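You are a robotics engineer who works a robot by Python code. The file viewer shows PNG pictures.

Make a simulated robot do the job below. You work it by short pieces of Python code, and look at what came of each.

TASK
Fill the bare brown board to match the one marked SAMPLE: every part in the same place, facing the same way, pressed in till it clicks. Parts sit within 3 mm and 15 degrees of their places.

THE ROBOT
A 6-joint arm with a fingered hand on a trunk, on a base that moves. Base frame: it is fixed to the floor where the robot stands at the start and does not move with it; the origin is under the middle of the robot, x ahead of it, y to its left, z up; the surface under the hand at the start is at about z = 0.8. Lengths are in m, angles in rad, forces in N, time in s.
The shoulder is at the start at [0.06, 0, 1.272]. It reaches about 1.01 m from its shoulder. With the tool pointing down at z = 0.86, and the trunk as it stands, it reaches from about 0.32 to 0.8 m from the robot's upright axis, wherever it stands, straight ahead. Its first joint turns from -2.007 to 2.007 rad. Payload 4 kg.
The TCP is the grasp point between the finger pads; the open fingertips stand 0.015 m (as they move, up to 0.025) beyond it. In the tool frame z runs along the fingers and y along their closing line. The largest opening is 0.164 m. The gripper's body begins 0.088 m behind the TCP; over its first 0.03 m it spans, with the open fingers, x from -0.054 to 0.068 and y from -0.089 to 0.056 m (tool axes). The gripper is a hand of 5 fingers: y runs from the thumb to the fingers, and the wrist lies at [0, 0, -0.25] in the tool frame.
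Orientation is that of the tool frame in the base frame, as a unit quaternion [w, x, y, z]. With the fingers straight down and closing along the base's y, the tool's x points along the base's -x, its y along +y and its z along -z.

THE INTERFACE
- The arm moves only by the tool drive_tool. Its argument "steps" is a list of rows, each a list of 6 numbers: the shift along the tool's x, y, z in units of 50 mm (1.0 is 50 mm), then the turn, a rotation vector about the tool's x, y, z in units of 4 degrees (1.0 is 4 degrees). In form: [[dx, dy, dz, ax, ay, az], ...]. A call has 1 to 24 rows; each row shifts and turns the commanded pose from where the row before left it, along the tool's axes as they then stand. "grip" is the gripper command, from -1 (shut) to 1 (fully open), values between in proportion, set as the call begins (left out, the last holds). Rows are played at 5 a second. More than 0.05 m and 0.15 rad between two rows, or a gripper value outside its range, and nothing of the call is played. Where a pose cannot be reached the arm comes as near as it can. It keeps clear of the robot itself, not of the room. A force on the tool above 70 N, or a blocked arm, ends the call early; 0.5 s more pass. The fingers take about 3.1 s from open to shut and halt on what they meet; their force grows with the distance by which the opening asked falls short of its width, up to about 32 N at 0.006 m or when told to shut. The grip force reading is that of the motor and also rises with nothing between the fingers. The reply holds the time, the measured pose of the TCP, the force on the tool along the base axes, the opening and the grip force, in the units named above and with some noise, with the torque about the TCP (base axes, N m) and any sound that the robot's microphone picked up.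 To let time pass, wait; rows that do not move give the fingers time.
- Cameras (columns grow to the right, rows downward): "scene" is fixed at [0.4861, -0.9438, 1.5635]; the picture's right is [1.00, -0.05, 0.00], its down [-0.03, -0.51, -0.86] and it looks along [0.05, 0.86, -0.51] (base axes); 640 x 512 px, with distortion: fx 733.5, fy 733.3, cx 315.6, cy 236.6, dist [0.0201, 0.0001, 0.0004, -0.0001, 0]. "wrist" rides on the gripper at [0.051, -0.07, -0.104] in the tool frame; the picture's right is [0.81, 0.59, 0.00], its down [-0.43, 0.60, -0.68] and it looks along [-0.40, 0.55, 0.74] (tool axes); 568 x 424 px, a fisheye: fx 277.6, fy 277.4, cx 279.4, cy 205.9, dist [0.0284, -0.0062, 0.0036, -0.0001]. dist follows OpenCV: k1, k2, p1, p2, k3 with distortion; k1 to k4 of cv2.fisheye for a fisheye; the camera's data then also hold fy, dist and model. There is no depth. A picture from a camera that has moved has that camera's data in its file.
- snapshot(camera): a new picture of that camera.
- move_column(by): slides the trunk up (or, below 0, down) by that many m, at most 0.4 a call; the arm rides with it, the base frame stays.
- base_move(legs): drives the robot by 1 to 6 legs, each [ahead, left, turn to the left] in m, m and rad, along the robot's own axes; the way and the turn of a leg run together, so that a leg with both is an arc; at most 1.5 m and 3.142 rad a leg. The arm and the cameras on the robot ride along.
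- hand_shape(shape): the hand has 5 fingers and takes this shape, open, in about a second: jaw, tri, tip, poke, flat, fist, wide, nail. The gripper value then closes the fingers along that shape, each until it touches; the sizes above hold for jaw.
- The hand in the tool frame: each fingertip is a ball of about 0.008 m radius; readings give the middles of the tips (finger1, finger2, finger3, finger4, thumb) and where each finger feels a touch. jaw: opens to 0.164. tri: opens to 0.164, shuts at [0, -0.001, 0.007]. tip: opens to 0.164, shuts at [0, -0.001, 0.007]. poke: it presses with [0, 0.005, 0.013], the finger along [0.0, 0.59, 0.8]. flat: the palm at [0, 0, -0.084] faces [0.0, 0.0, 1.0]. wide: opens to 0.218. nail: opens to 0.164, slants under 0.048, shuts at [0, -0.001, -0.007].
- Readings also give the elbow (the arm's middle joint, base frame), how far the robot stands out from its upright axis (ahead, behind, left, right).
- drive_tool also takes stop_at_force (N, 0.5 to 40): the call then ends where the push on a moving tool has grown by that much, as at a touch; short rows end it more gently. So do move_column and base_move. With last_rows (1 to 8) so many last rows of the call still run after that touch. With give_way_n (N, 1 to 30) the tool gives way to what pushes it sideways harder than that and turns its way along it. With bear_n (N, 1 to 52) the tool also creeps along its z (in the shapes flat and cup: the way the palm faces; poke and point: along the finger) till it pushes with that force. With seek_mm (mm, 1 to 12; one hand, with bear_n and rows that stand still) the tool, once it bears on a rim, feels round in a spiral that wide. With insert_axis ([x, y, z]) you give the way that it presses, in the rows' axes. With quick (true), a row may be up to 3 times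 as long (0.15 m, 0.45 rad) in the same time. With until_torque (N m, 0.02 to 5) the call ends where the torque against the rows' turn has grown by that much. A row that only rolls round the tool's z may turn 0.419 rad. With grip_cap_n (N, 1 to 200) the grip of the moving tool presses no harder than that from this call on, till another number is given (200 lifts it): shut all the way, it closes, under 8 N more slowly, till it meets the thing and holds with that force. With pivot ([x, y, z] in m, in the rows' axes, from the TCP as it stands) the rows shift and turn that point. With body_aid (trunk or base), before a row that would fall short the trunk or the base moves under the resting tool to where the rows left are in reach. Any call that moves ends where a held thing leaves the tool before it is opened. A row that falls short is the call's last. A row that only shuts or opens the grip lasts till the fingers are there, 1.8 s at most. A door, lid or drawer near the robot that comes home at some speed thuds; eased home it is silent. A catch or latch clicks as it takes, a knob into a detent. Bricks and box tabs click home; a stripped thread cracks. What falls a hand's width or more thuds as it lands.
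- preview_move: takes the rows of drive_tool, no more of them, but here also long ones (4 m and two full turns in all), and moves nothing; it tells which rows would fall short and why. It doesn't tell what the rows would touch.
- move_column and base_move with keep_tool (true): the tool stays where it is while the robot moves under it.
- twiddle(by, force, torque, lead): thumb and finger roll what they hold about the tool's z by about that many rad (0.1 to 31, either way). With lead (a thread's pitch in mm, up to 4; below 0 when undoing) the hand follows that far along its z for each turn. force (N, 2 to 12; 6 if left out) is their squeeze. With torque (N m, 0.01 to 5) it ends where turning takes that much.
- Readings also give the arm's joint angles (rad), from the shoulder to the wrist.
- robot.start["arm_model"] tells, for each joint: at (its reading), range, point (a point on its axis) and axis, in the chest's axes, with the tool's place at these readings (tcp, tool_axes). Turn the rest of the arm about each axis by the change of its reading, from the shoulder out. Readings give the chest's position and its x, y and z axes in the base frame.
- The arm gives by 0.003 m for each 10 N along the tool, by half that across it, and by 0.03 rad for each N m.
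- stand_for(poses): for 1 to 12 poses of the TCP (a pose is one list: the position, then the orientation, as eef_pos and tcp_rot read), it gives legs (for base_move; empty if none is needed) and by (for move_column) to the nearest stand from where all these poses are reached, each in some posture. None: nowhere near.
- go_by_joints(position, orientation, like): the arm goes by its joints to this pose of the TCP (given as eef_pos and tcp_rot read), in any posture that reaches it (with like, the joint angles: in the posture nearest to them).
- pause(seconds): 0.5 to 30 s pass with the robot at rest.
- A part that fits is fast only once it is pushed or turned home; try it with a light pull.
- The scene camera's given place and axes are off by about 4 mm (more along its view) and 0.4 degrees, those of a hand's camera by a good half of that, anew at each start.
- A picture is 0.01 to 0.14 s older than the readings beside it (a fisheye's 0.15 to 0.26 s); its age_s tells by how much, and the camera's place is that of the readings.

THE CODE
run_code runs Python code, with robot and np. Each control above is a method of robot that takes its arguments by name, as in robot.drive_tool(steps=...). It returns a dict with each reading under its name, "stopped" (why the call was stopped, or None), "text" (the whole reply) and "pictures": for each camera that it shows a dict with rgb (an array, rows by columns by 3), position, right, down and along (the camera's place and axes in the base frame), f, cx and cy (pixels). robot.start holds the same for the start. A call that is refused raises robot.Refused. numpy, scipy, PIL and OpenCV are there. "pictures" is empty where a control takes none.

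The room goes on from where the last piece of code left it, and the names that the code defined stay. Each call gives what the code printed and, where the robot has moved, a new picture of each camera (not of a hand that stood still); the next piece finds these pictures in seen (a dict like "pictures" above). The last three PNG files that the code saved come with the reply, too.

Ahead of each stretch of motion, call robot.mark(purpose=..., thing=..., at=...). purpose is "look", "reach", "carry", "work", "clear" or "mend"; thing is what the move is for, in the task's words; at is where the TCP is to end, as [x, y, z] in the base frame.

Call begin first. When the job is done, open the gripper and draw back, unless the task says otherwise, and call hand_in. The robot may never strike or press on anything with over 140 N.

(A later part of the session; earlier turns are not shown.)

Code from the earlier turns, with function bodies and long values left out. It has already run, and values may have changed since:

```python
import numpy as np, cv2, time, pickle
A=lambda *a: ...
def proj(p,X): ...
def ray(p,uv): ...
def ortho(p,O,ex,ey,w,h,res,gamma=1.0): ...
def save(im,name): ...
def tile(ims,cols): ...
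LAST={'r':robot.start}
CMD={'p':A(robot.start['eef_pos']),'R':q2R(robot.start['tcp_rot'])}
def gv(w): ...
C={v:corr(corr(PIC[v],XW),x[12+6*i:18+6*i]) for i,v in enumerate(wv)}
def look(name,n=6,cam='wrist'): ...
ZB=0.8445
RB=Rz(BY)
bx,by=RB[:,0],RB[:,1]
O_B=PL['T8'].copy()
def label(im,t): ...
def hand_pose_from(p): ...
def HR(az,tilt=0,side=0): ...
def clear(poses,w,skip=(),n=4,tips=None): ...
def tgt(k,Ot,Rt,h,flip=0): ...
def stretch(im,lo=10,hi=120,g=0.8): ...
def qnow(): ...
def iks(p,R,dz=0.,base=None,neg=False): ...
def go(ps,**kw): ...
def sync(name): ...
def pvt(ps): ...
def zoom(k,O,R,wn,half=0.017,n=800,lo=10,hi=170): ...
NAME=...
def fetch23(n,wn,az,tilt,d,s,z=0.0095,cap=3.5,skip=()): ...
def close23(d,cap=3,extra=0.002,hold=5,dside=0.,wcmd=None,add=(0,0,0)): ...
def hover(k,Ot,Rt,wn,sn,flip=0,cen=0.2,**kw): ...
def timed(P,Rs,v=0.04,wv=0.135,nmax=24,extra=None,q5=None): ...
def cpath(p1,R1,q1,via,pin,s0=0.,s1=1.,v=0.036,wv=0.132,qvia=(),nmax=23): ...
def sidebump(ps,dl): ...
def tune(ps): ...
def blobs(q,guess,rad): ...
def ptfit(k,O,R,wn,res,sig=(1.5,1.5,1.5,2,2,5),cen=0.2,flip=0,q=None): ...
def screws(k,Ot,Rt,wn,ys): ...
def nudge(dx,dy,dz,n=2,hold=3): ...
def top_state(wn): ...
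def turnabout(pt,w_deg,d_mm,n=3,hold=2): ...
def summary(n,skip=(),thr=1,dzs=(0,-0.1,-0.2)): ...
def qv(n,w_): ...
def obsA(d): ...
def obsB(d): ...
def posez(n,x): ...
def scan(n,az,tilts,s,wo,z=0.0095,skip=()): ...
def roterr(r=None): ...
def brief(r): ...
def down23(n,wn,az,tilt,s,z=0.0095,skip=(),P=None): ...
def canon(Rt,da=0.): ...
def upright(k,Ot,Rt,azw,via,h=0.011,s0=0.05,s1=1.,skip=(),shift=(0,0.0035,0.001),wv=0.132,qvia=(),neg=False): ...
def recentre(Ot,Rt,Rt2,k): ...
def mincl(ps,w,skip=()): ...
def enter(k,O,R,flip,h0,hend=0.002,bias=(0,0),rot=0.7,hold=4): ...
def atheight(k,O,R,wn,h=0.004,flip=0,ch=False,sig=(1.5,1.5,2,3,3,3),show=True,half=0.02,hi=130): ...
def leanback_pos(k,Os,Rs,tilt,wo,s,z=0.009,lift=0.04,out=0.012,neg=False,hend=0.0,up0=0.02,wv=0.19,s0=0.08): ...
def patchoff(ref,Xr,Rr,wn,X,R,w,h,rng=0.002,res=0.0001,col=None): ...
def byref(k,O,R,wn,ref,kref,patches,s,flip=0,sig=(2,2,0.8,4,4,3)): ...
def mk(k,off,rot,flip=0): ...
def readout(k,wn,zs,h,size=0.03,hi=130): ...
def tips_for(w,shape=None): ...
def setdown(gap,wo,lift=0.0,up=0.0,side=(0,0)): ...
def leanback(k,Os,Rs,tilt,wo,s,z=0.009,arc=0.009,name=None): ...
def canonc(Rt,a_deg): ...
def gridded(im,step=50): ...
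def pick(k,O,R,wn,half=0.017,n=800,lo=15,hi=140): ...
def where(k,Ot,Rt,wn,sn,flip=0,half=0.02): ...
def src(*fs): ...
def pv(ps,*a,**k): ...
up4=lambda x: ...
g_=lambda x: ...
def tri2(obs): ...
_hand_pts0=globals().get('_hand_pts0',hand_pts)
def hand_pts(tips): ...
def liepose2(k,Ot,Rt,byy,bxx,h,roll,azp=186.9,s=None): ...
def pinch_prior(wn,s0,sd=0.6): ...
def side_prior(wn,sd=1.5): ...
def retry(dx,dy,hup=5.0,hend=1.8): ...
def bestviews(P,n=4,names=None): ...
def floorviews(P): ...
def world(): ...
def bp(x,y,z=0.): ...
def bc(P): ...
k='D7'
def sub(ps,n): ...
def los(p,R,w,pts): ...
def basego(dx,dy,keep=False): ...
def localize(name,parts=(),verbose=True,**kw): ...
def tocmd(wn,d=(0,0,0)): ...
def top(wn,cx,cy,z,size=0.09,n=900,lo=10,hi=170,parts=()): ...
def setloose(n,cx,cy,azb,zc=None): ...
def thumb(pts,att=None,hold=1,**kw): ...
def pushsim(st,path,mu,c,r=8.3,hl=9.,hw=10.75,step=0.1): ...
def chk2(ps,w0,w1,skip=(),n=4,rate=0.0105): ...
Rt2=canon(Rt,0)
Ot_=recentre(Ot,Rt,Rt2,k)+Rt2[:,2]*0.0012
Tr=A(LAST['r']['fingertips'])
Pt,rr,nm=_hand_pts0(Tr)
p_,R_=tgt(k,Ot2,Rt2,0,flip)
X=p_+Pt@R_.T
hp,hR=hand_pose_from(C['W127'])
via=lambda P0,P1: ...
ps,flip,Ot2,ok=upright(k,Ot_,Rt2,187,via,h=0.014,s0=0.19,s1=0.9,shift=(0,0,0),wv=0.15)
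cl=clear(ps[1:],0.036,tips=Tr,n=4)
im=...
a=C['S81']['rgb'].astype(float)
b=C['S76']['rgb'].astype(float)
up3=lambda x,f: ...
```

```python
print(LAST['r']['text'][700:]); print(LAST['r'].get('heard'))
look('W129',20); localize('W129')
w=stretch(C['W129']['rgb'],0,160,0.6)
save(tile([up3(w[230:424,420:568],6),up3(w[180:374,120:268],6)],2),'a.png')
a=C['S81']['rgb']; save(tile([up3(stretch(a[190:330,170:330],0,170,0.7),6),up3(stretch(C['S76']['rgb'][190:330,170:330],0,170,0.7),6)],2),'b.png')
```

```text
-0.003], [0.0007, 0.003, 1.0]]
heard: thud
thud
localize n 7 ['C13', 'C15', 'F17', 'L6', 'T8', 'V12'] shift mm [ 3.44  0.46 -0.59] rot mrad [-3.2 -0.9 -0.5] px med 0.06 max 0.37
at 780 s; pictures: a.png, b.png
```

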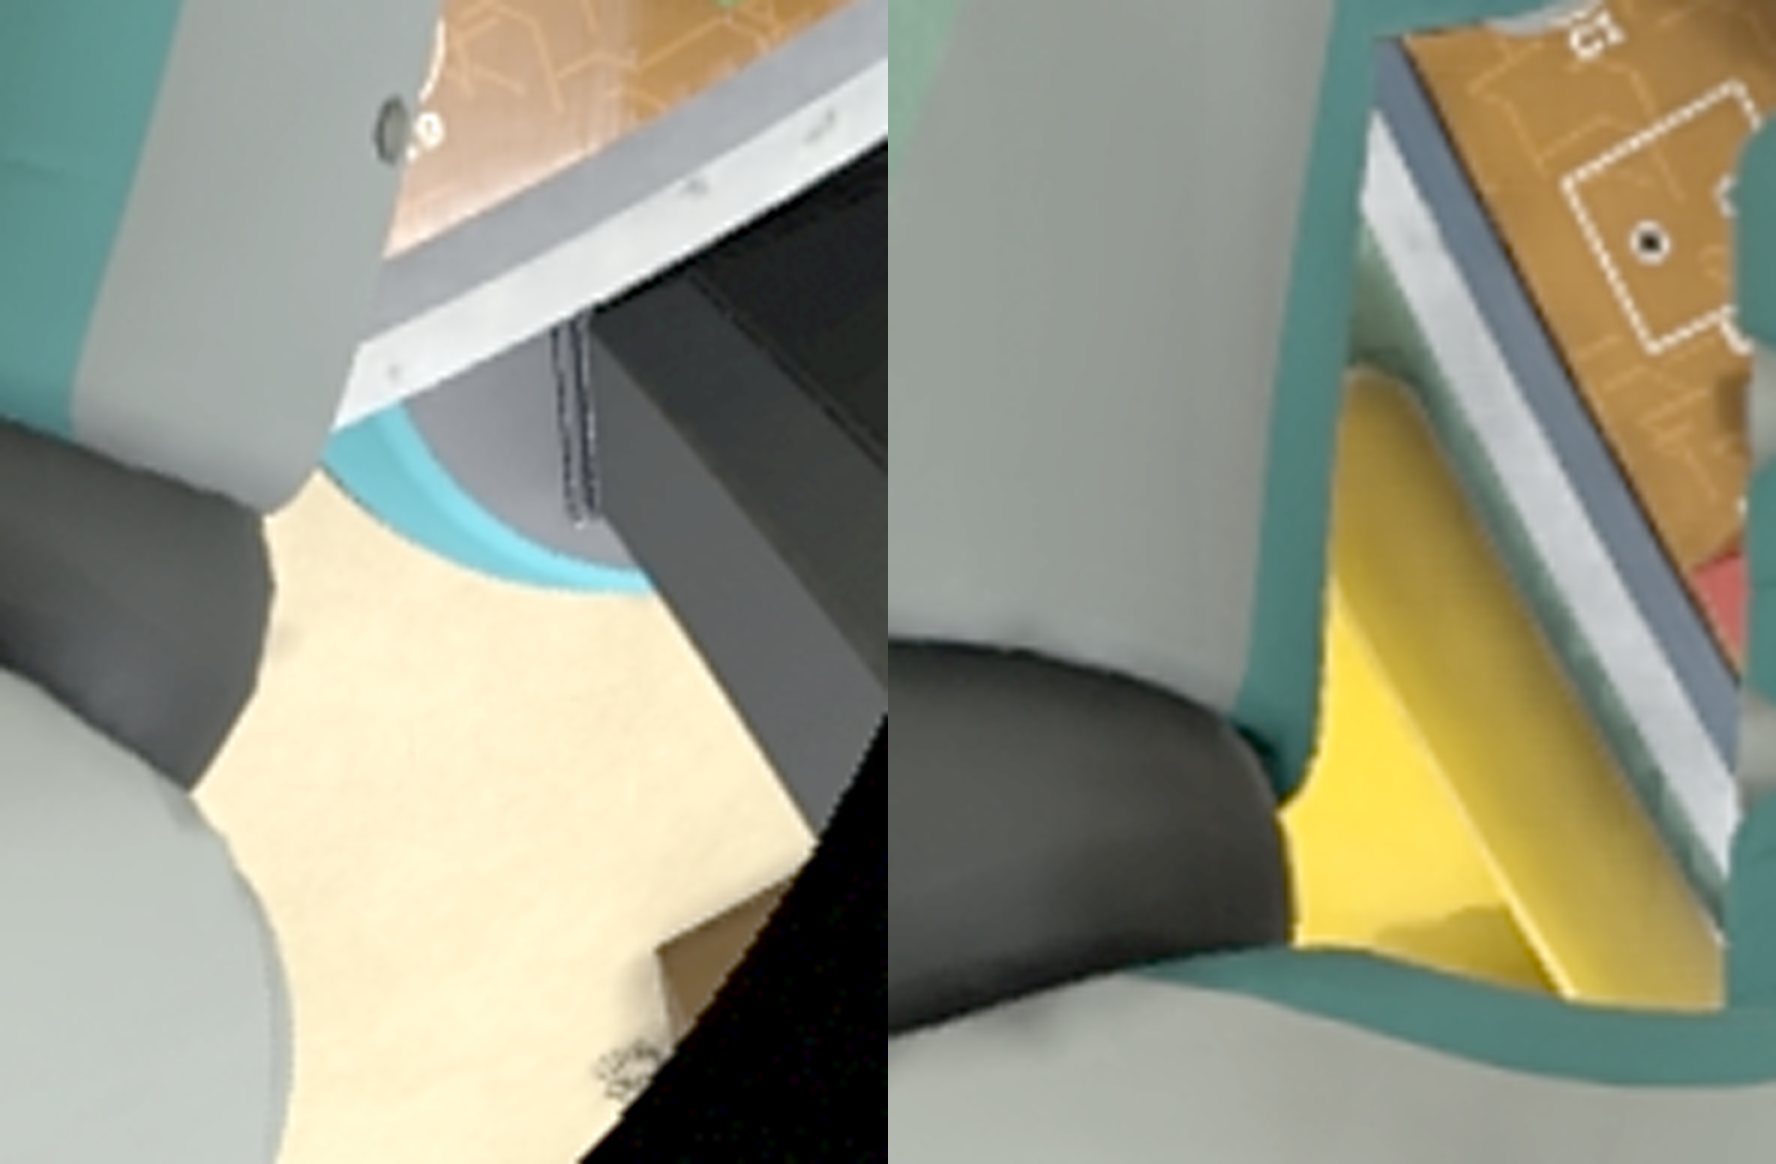

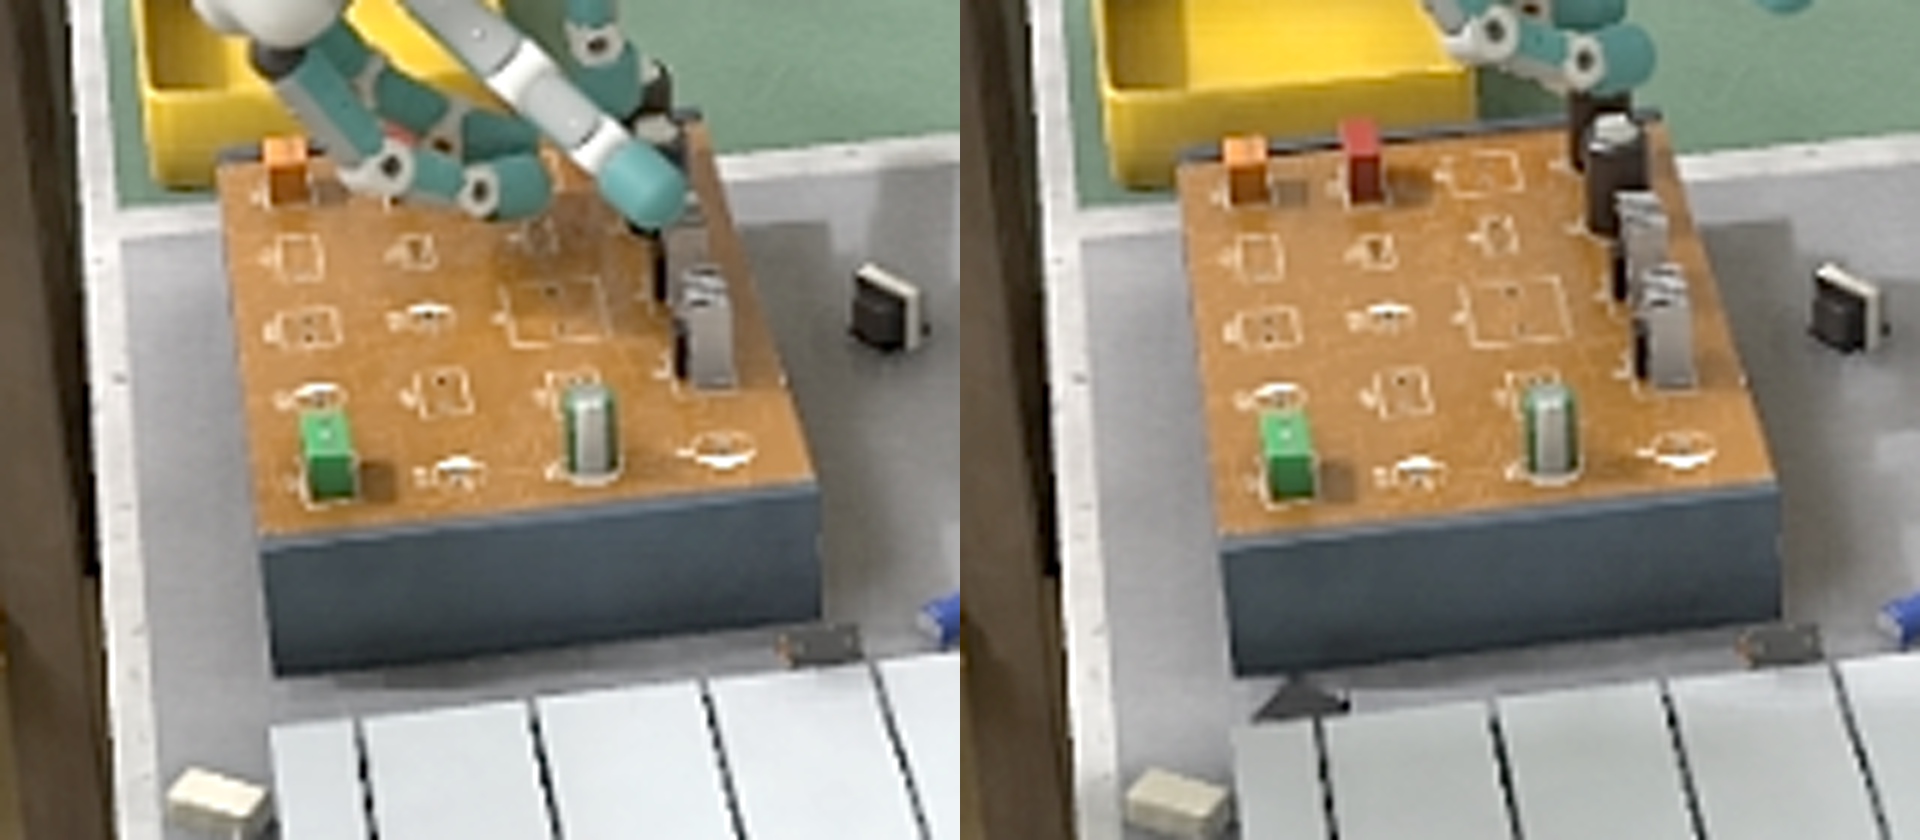

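```python
c=C['W129']; d_=A(ray(c,(467.3,335.6))).reshape(-1,3)[-1]; Xf=c['position']+d_*(-c['position'][2]/d_[2]); print(np.round(Xf,3))
ims=[]
for n in ('W129','W114','W113','W112','W107','W102','W99','W121'):
    im=stretch(ortho(C[n],A(Xf[0],Xf[1],0),A(0,-1,0),A(-1,0,0),0.9,0.9,0.9/480),0,200,0.8).copy(); cv2.circle(im,(240,240),20,(255,0,255),1); ims.append(label(im,n))
save(tile(ims,4),'a.png')
print(robot.start['arm_model'] if 'arm_model' in robot.start else '')
```

```text
[-0.362  0.126  0.   ]
{'at': [0.38327, 0.25918, 0.0, 2.01359, -0.00017, 0.86882, -1.95407], 'range': [[-1.95477, 1.95477], [-0.31416, 2.70526], [0.0, 0.0], [0.03491, 2.56563], [-2.86234, 2.86234], [-1.41372, 1.41372], [-3.00197, 3.00197]], 'point': [[0.0587, -0.0003, -0.0996], [0.0586, -0.0003, 0.0004], [0.0836, -0.0105, 0.1027], [0.177, -0.0483, 0.3315], [0.292, -0.0946, 0.2779], [0.4869, -0.1731, 0.1006], [0.487, -0.1731, 0.0306]], 'axis': [[0.0011, 0.0003, -1.0], [0.3739, 0.9275, 0.0007], [0.0, 0.0, 0.0], [0.3739, 0.9275, 0.0007], [0.709, -0.2854, -0.6449], [0.3739, 0.9275, 0.0006], [0.0011, 0.0002, -1.0]], 'slides': [False, False, False, False, False, False, False], 'tcp': [0.4872, -0.173, -0.1494], 'tool_axes': [[-1.0, -0.0001, -0.0011], [-0.0001, 1.0, 0.0002], [0.0011, 0.0002, -1.0]]}
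at 780 s; pictures: a.png
```

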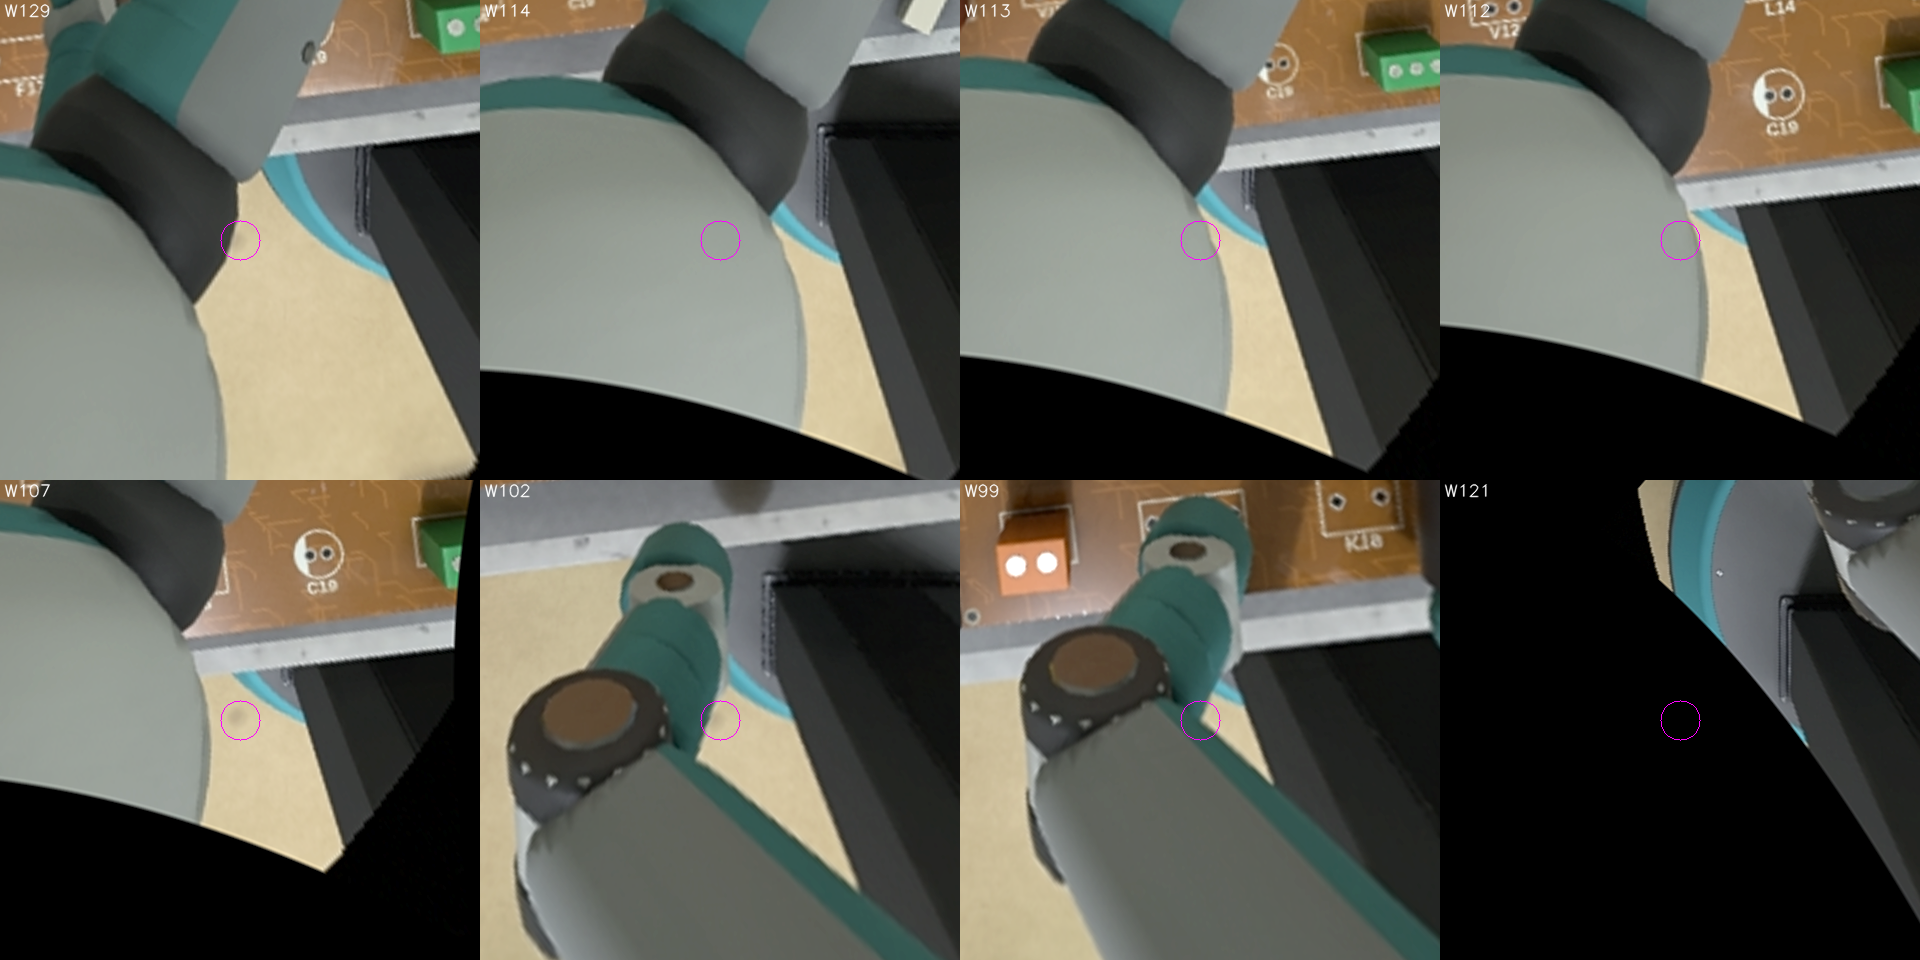

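```python
sync('W129'); pin=A(0,0,0); p1=CMD['p']+A(-0.19,-0.10,0.11); R1=HR(187,30); q1,m=iks(p1,R1); print(np.round(q1,2),m)
ps=cpath(p1,R1,q1,[(0.3,CMD['p']+A(-0.01,0,0.06))],pin,s0=0.2,s1=1.0); print(len(ps),chk2(ps,0.024,0.15))
if pv(ps):
    robot.mark(purpose='mend',thing=NAME[k],at=list(p1)); r=go(ps+[ps[-1]],grip=gv(0.15))
    look('W130',16); look('S82',10,'scene'); save(up3(stretch(C['W130']['rgb'],0,200,0.7),3),'a.png')
    a=C['S82']['rgb']; save(up3(stretch(a[150:350,160:360],0,170,0.7),6),'b.png')
```

```text
[-1.42  0.85  0.    2.23 -1.73  0.51 -0.13] 0.34028271460348236
10 [(18.9, 'bC11', 'f3.1', 0), (23.9, 'bC2', 'th.0', 0), (29.6, 'board', 'f2.0', 0), (33.4, 'bJ16', 'f3.2', 0)]
   every row is in reach
t 782.9 p [0.2591 0.2083 0.999 ] err [-3. -2.  1.] rot [ 0.   0.1 -0.3] F [-0.2, 0.2, 0.0] w 0.15 gf 0.1   
  q [-1.435, 0.841, 0.0, 2.232, -1.714, 0.508, -0.127]
at 783 s; pictures: scene, wrist, a.png, b.png
```

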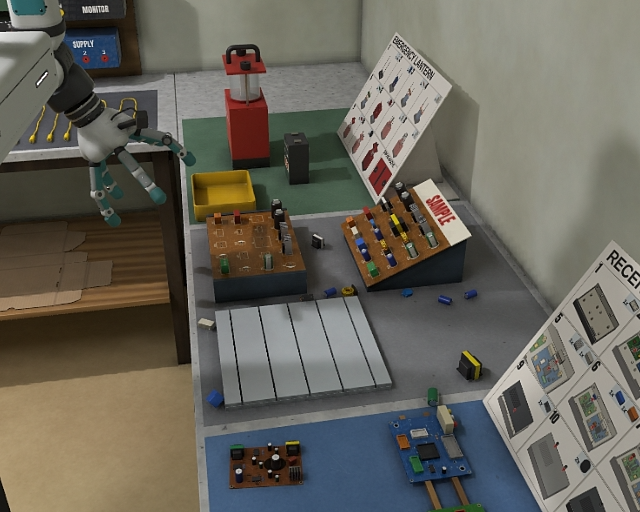

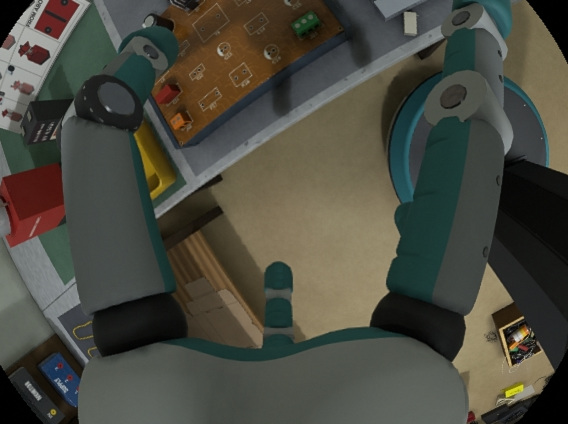

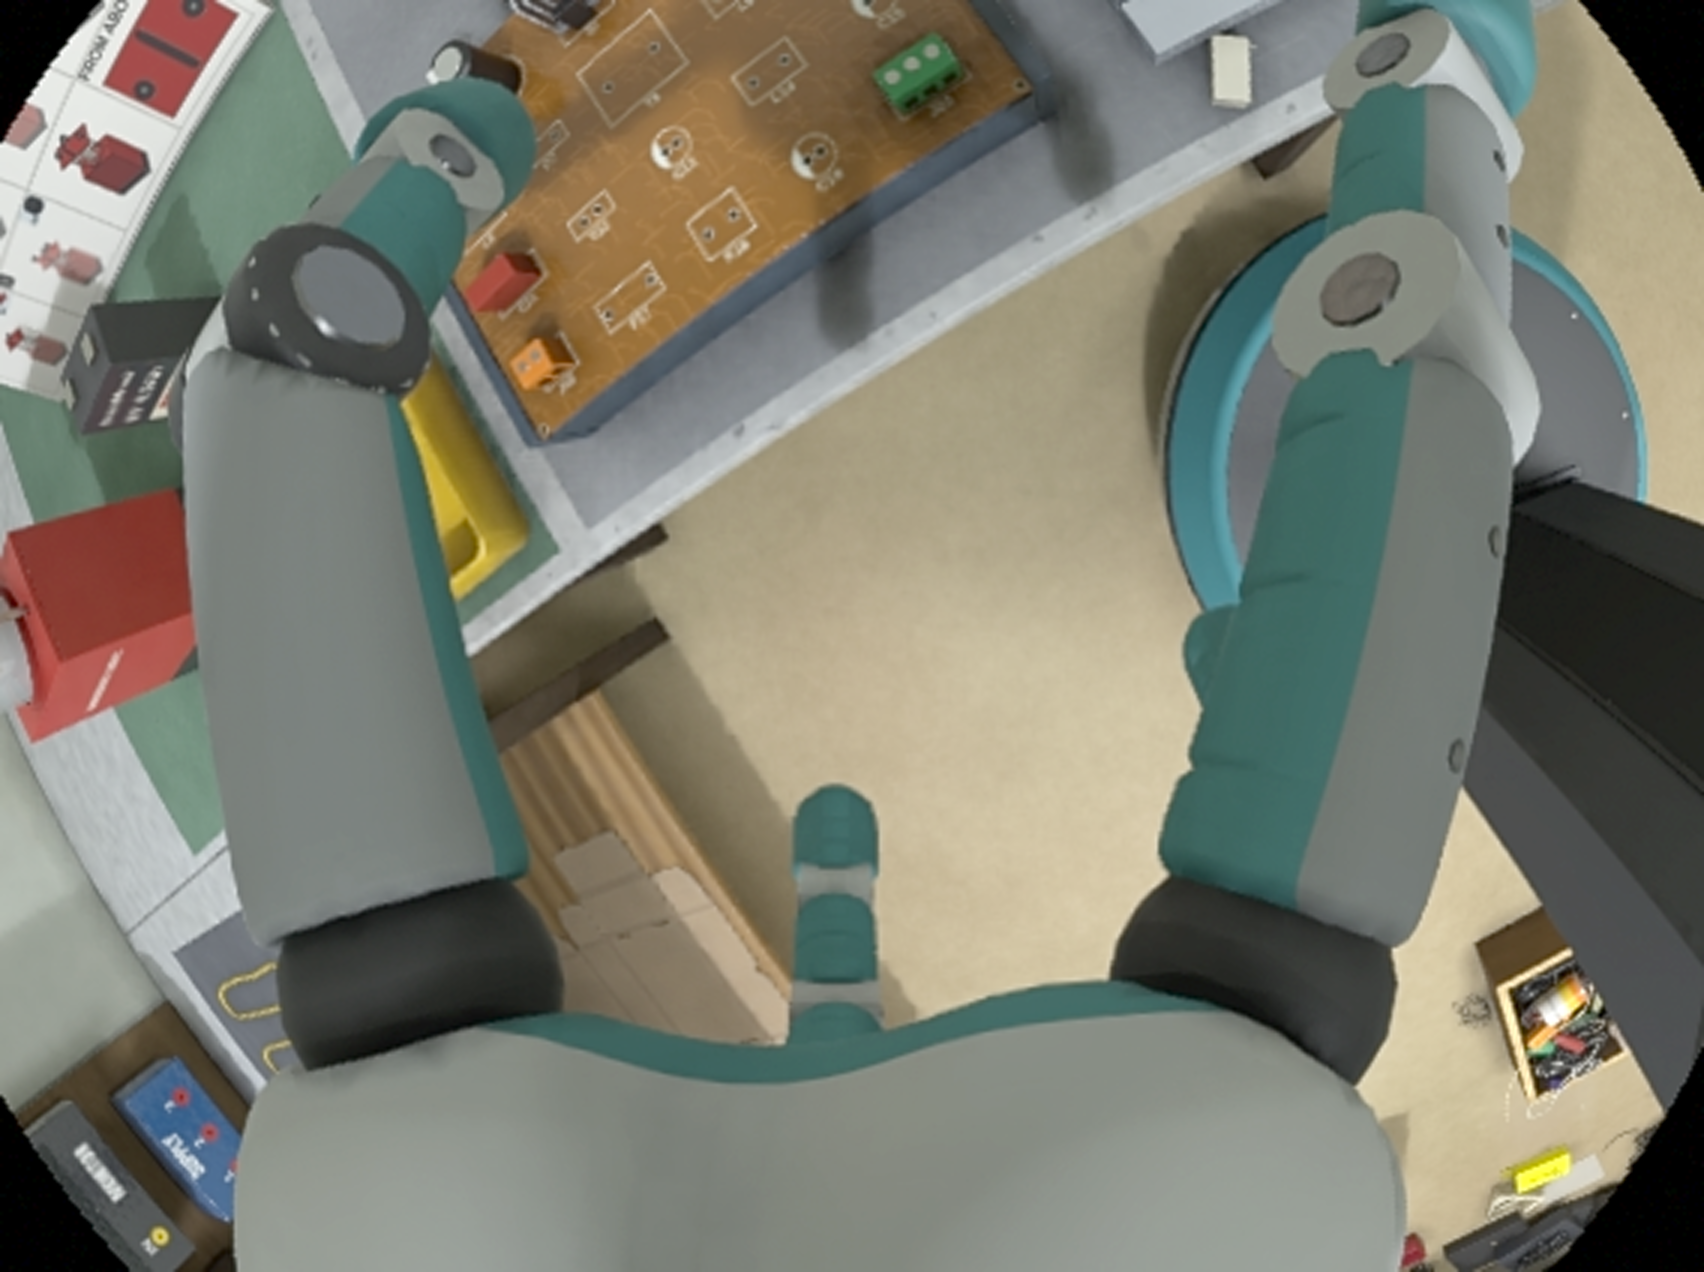

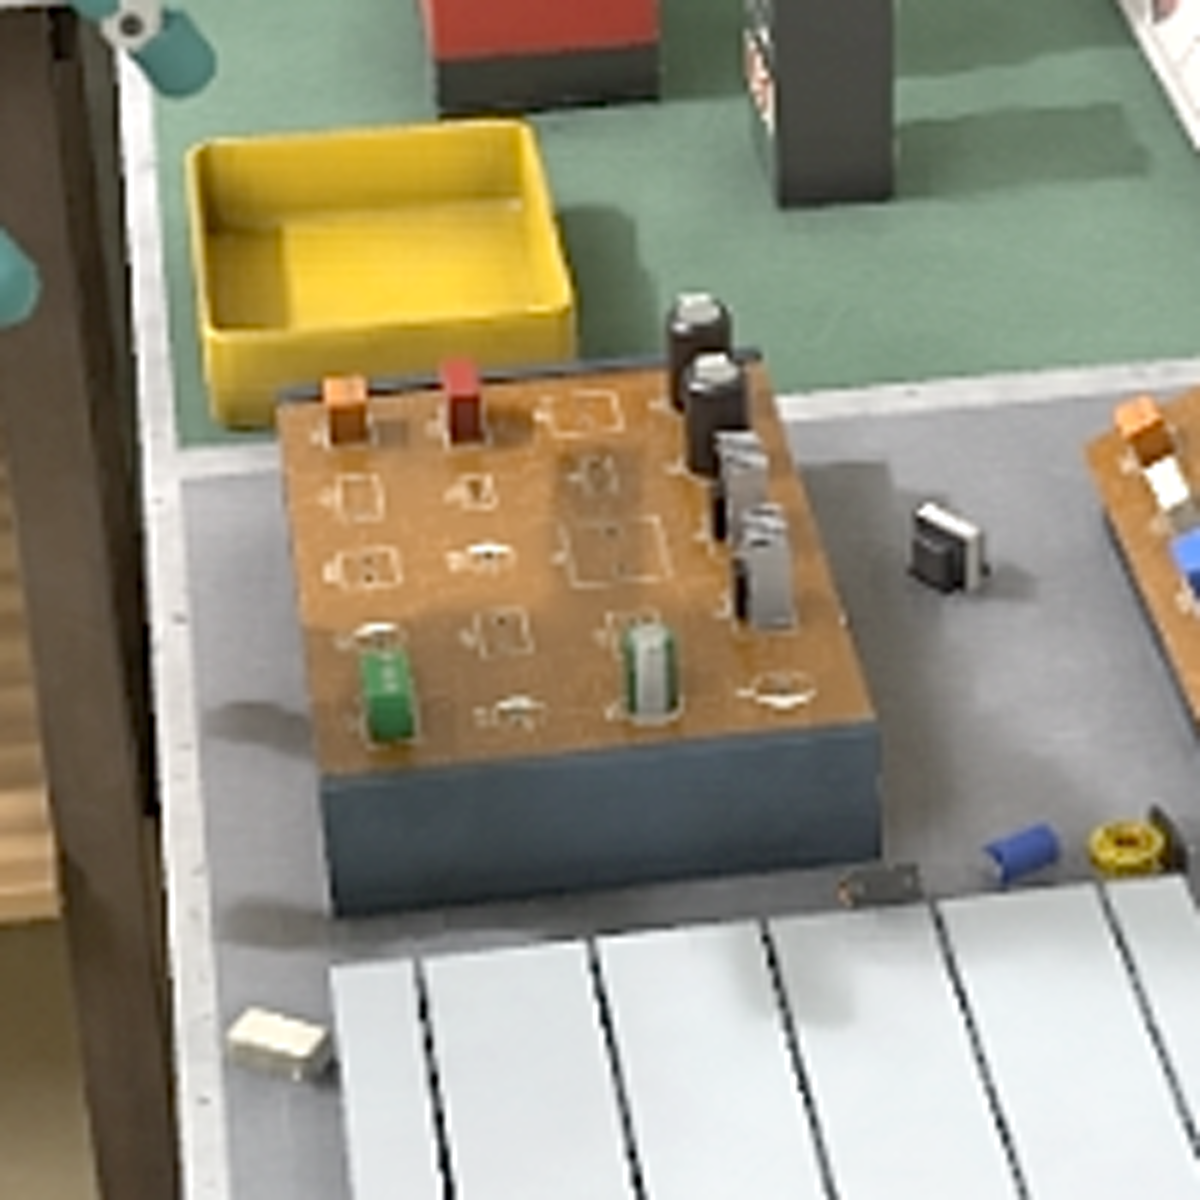

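```python
look('S83',24,'scene')
def hp_(n):
    g=np.log(C[n]['rgb'].astype(np.float32).mean(2)+8); return cv2.GaussianBlur(g,(0,0),1.0)-cv2.medianBlur((g*40).astype(np.uint8),21).astype(np.float32)/40
h0=hp_('S83'); ds=[h0-hp_(n) for n in ('S76','S77','S78','S79','S64','S68')]
dm=np.sort(np.array(ds),0)[-2]
save(up3(128+300*dm,3),'a.png'); save(up3(stretch(C['S83']['rgb'],0,200,0.75),3),'b.png')
from scipy import ndimage as ndi
lab,n_=ndi.label(dm<-0.2)
print([(tuple(np.round(ndi.center_of_mass(lab==i))[::-1].astype(int).tolist()),int((lab==i).sum())) for i in range(1,n_+1) if (lab==i).sum()>6])
```

```text
[((58, 2), 7), ((45, 6), 11), ((42, 12), 10), ((5, 15), 83), ((34, 29), 275), ((60, 54), 141), ((73, 66), 20), ((92, 69), 16), ((63, 83), 27), ((80, 101), 176), ((96, 99), 20), ((90, 117), 238), ((55, 110), 25), ((144, 129), 583), ((70, 117), 17), ((124, 125), 141), ((99, 133), 15), ((83, 133), 12), ((52, 139), 21), ((35, 141), 13), ((74, 143), 37), ((18, 142), 9), ((113, 148), 248), ((189, 159), 119), ((136, 155), 35), ((181, 154), 13), ((97, 165), 27), ((121, 212), 42), ((98, 213), 11), ((258, 227), 32), ((205, 271), 15), ((200, 302), 17), ((212, 305), 100), ((215, 329), 7)]
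at 783 s; pictures: a.png, b.png
```

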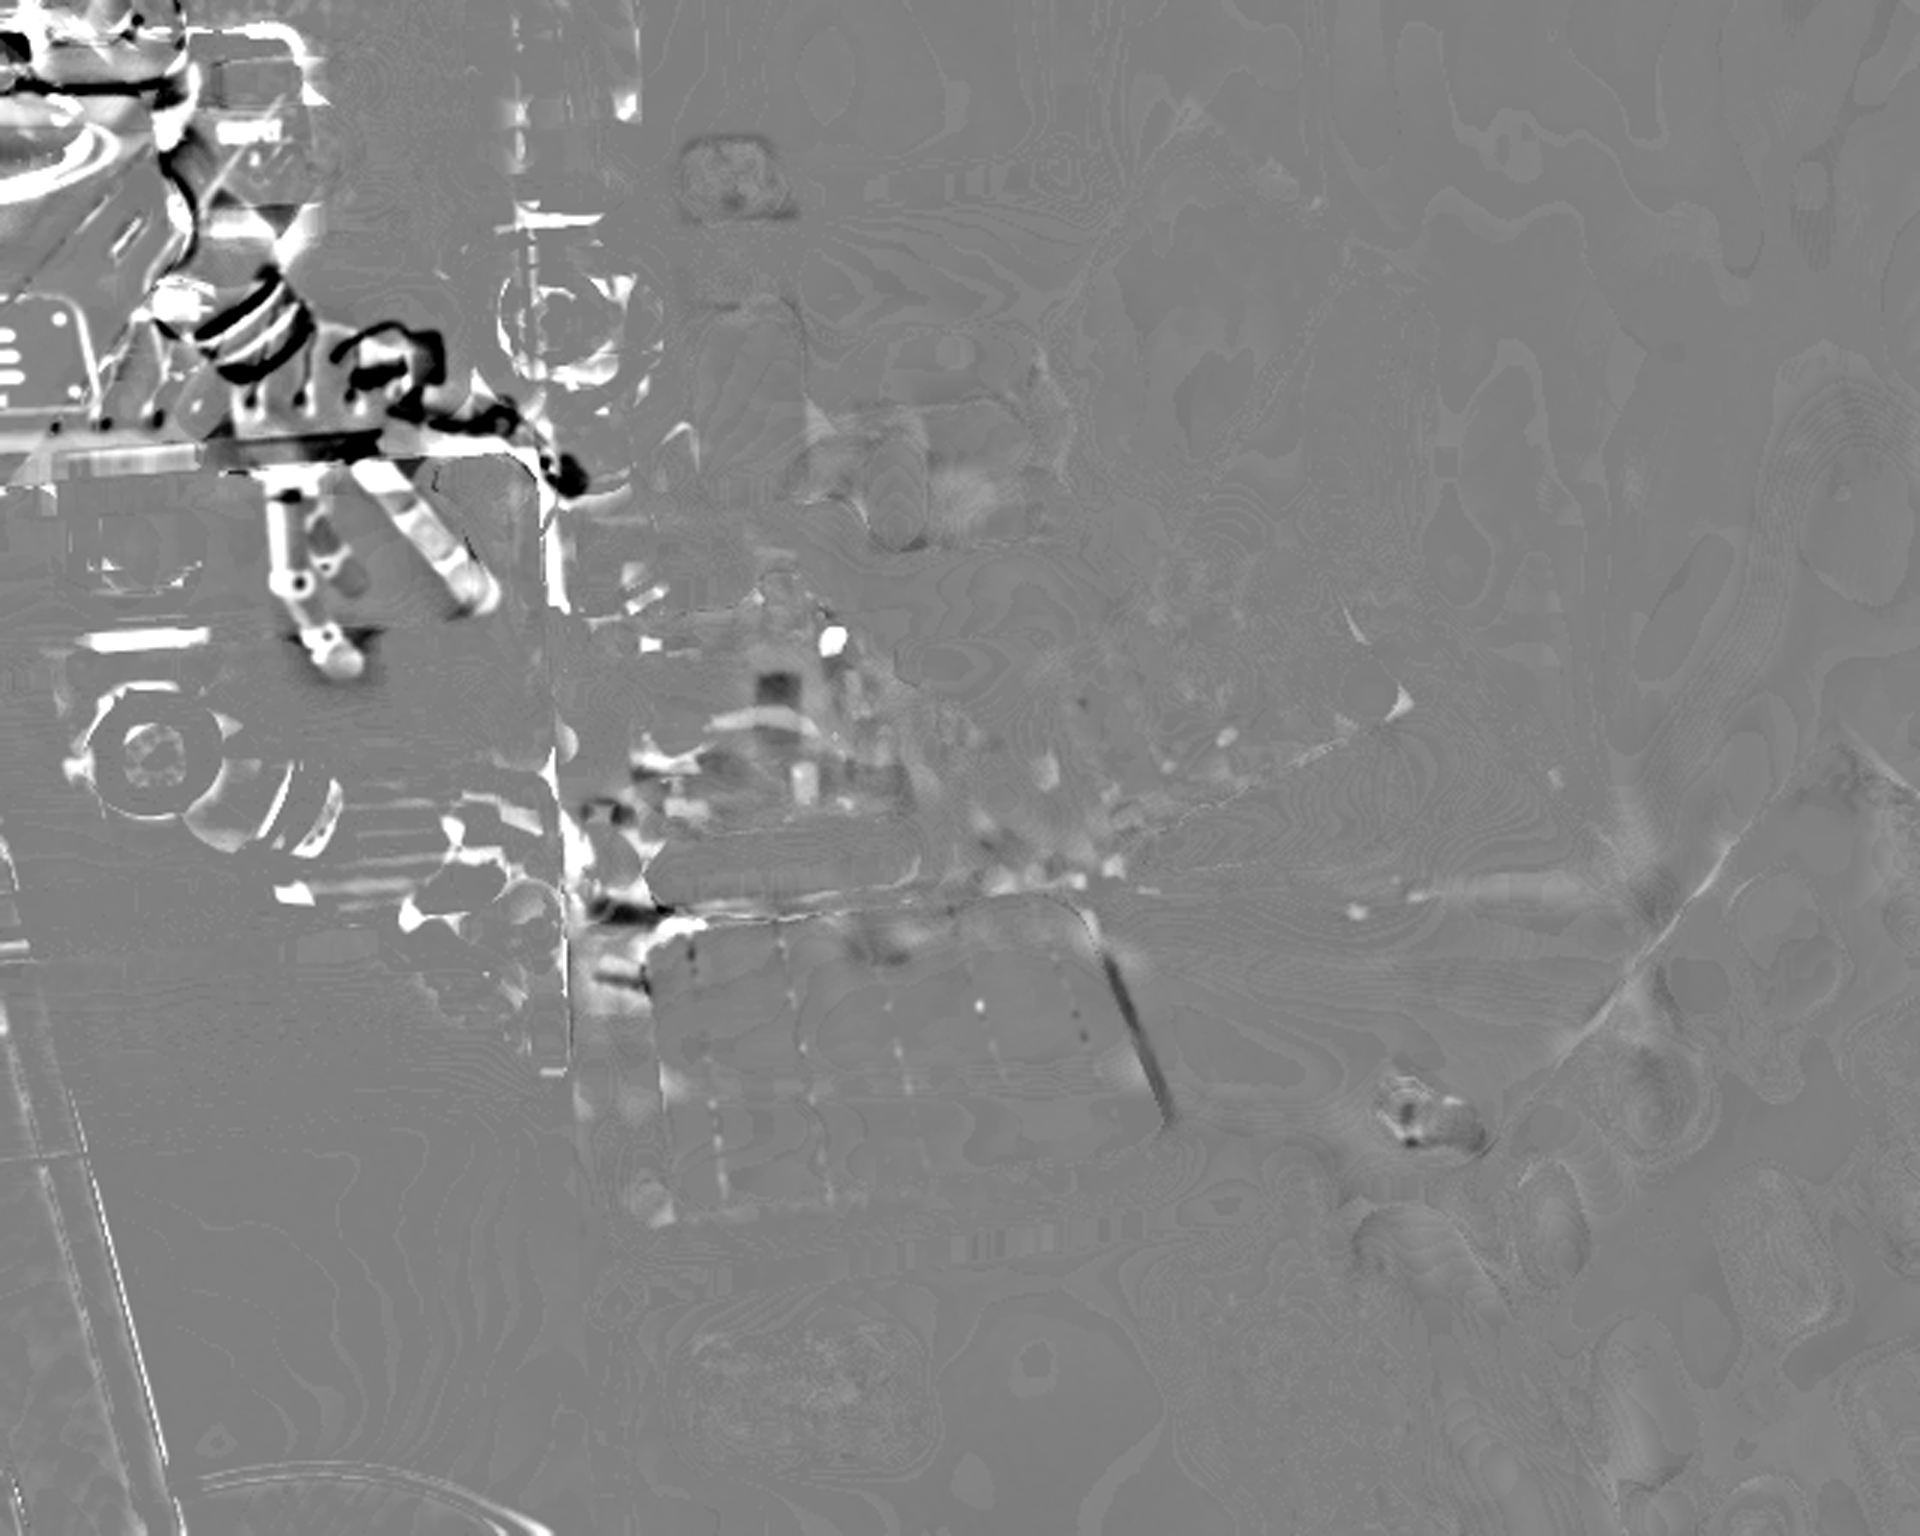

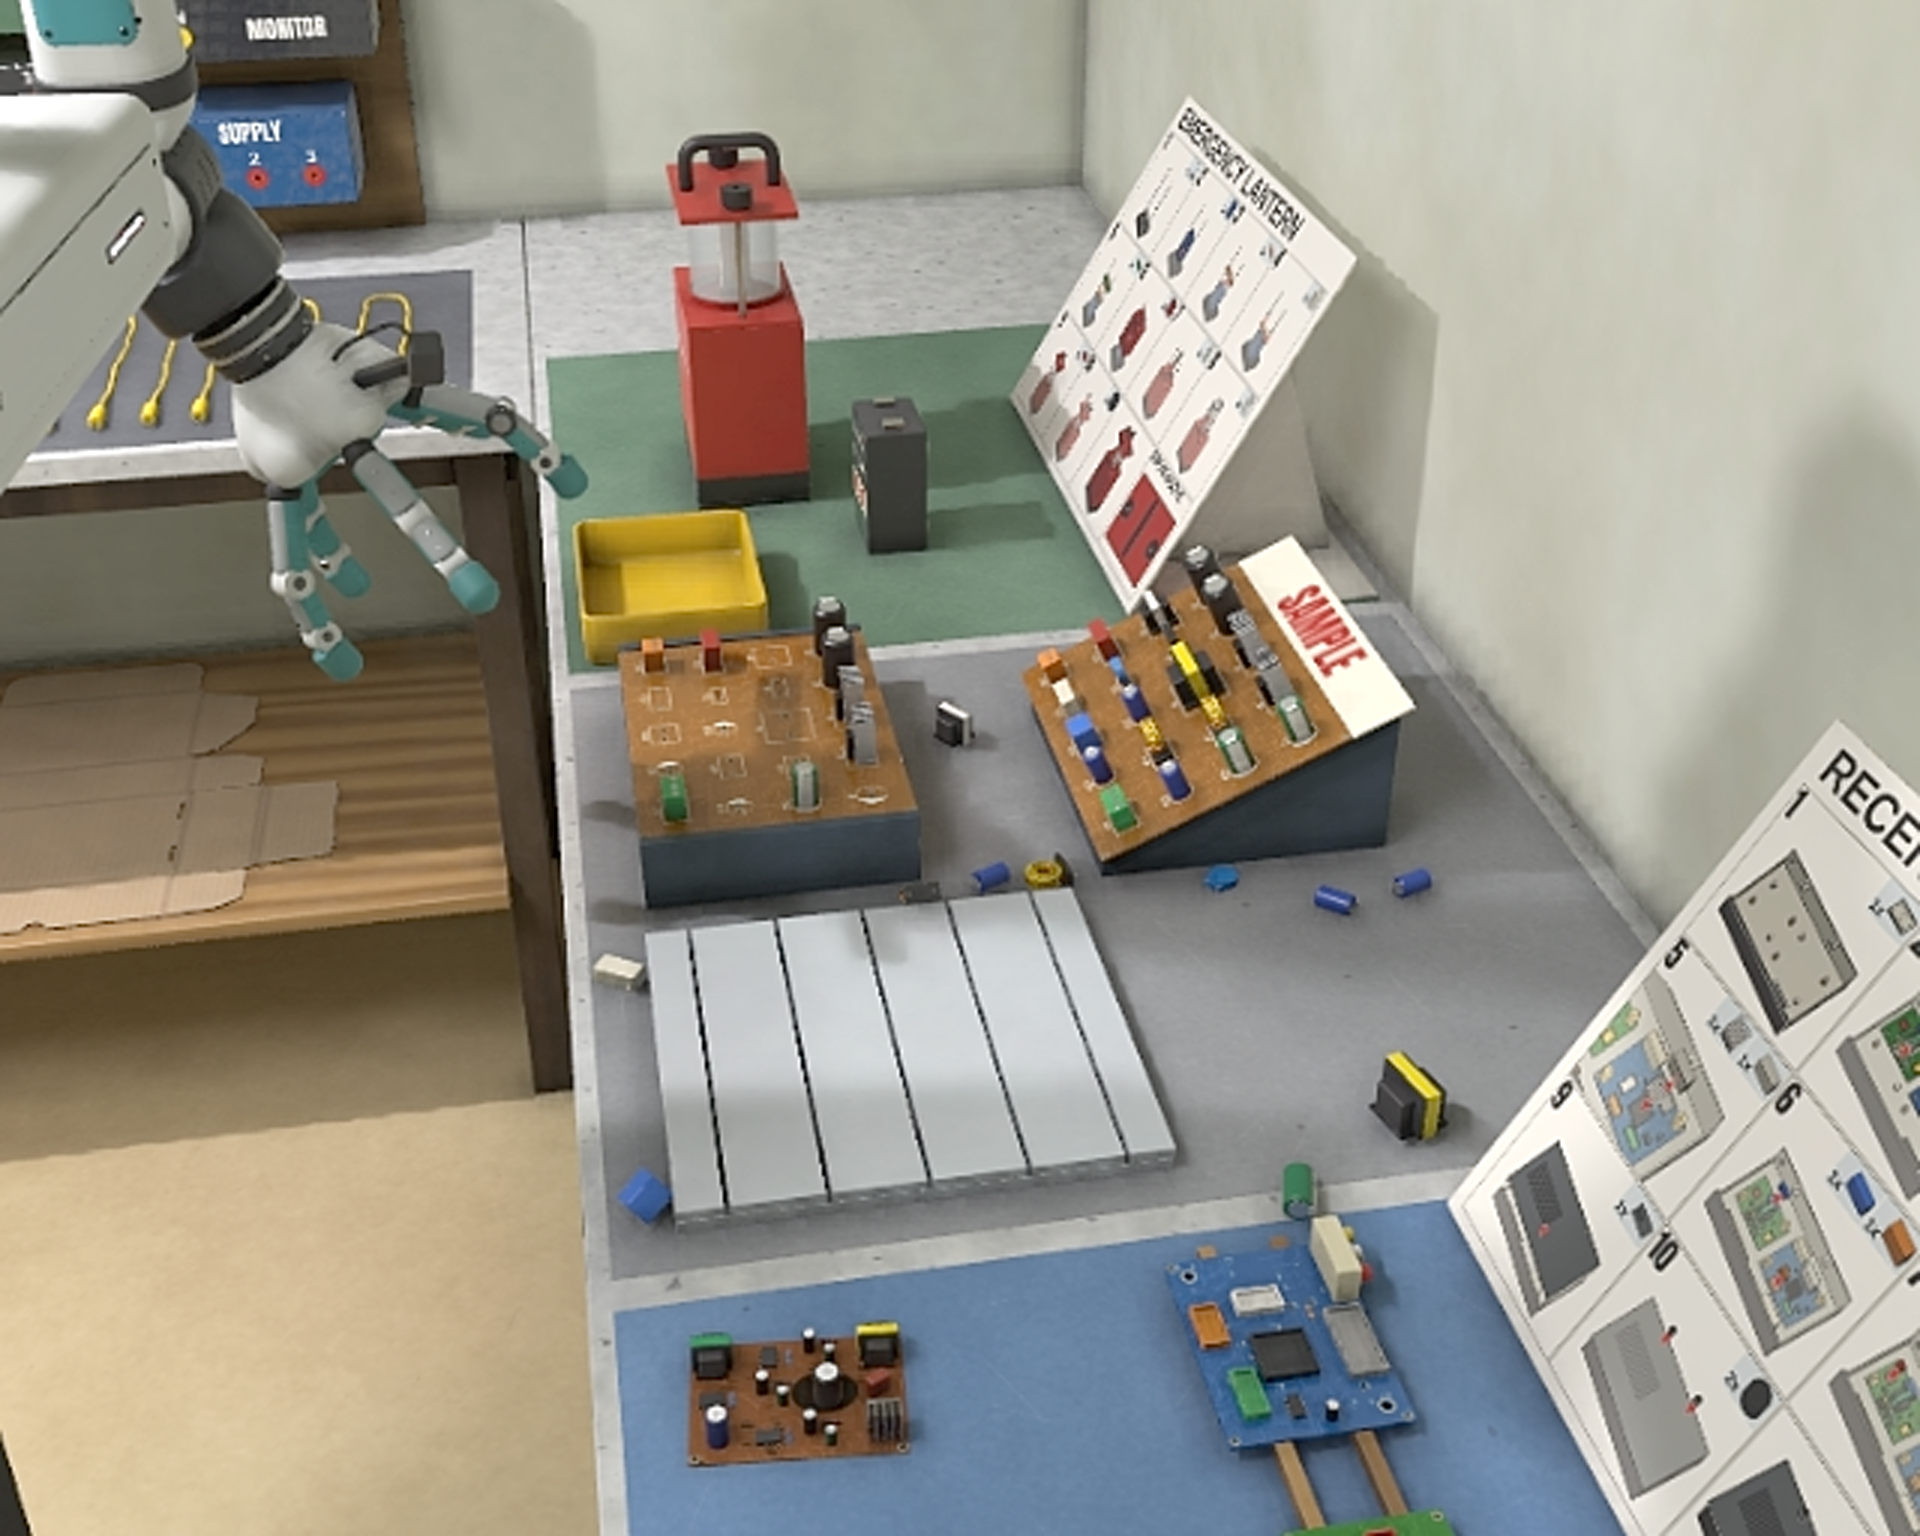

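```python
p1=A(0.22,0.21,0.95); R1=HR(262,12,8); q1,m=iks(p1,R1); print(np.round(qnow(),2),np.round(q1,2),m)
for az,tl,sd in ((250,20,10),(262,12,20),(250,10,20),(240,20,15)):
    R1=HR(az,tl,sd); q1,m=iks(p1,R1); ps=cpath(p1,R1,q1,[],A(0,0,0)); print(az,tl,sd,np.round(q1,2),round(m,2),len(ps),chk2(ps,0.15,0.15,n=1),pvt(ps))
```

```text
[-1.42  0.85  0.    2.22 -1.72  0.51 -0.13] [-1.29  0.91  0.    2.25 -2.72  0.26 -0.55] 0.14326733234571032
250 20 10 [-1.36  0.94  0.    2.29 -2.63  0.46 -0.33] 0.23 10 [(131.7, 'bJ20', 'f1.0', 9)] every row is in reach
262 12 20 [-1.44  0.95  0.    2.23 -2.15  0.42 -0.94] 0.34 12 [(140.2, 'board', 'f2.0', 11)] every row is in reach
250 10 20 [-1.46  0.95  0.    2.16 -1.7   0.38 -1.17] 0.41 10 [(141.4, 'board', 'th.0', 8)] every row is in reach
240 20 15 [-1.46  0.96  0.    2.23 -2.15  0.46 -0.52] 0.33 9 [(142.2, 'bJ20', 'f1.0', 8)] every row is in reach
at 783 s; pictures: scene, wrist
```

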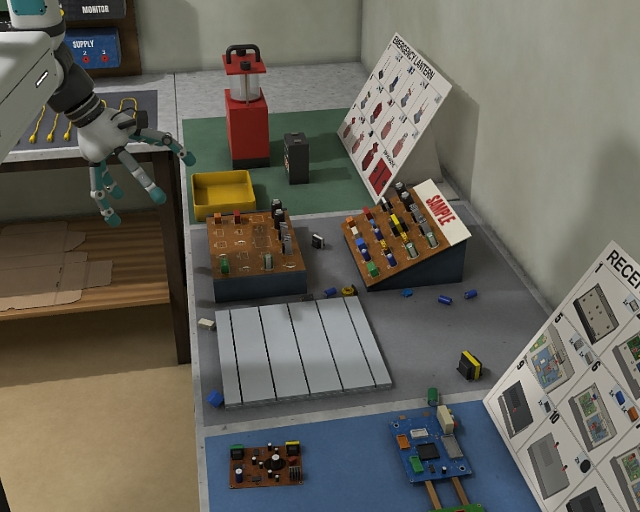

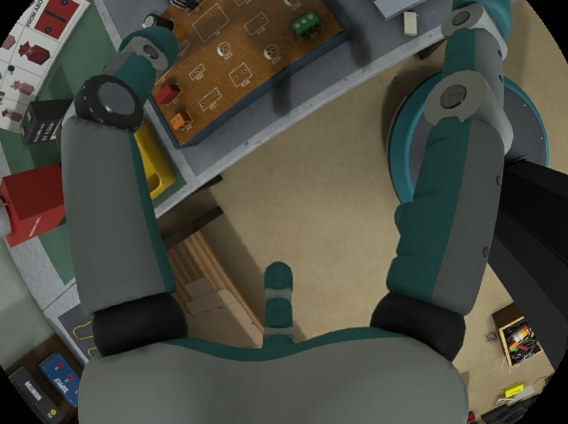

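```python
p1=A(0.21,0.21,0.88); R1=HR(240,20,15); q1,m=iks(p1,R1); ps=cpath(p1,R1,q1,[],A(0,0,0)); cl=chk2(ps,0.15,0.15,n=2); print(cl)
if pv(ps) and cl[0][0]>20:
    robot.mark(purpose='look',thing=NAME[k],at=list(p1)); r=go(ps+[ps[-1]])
    look('W131',20); save(up3(stretch(C['W131']['rgb'],0,170,0.65),3),'a.png')
```

```text
[(87.8, 'bJ20', 'f1.0', 8), (90.6, 'board', 'f1.0', 8)]
   every row is in reach
t 785.1 p [0.2066 0.2087 0.8811] err [-3.4 -1.3  1.1] rot [-0.1  0.1  0.1] F [-0.4, 0.4, 0.2] w 0.15 gf 0.0   
  q [-1.503, 1.166, 0.0, 2.098, -2.238, 0.499, -0.377]
at 785 s; pictures: scene, wrist, a.png
```

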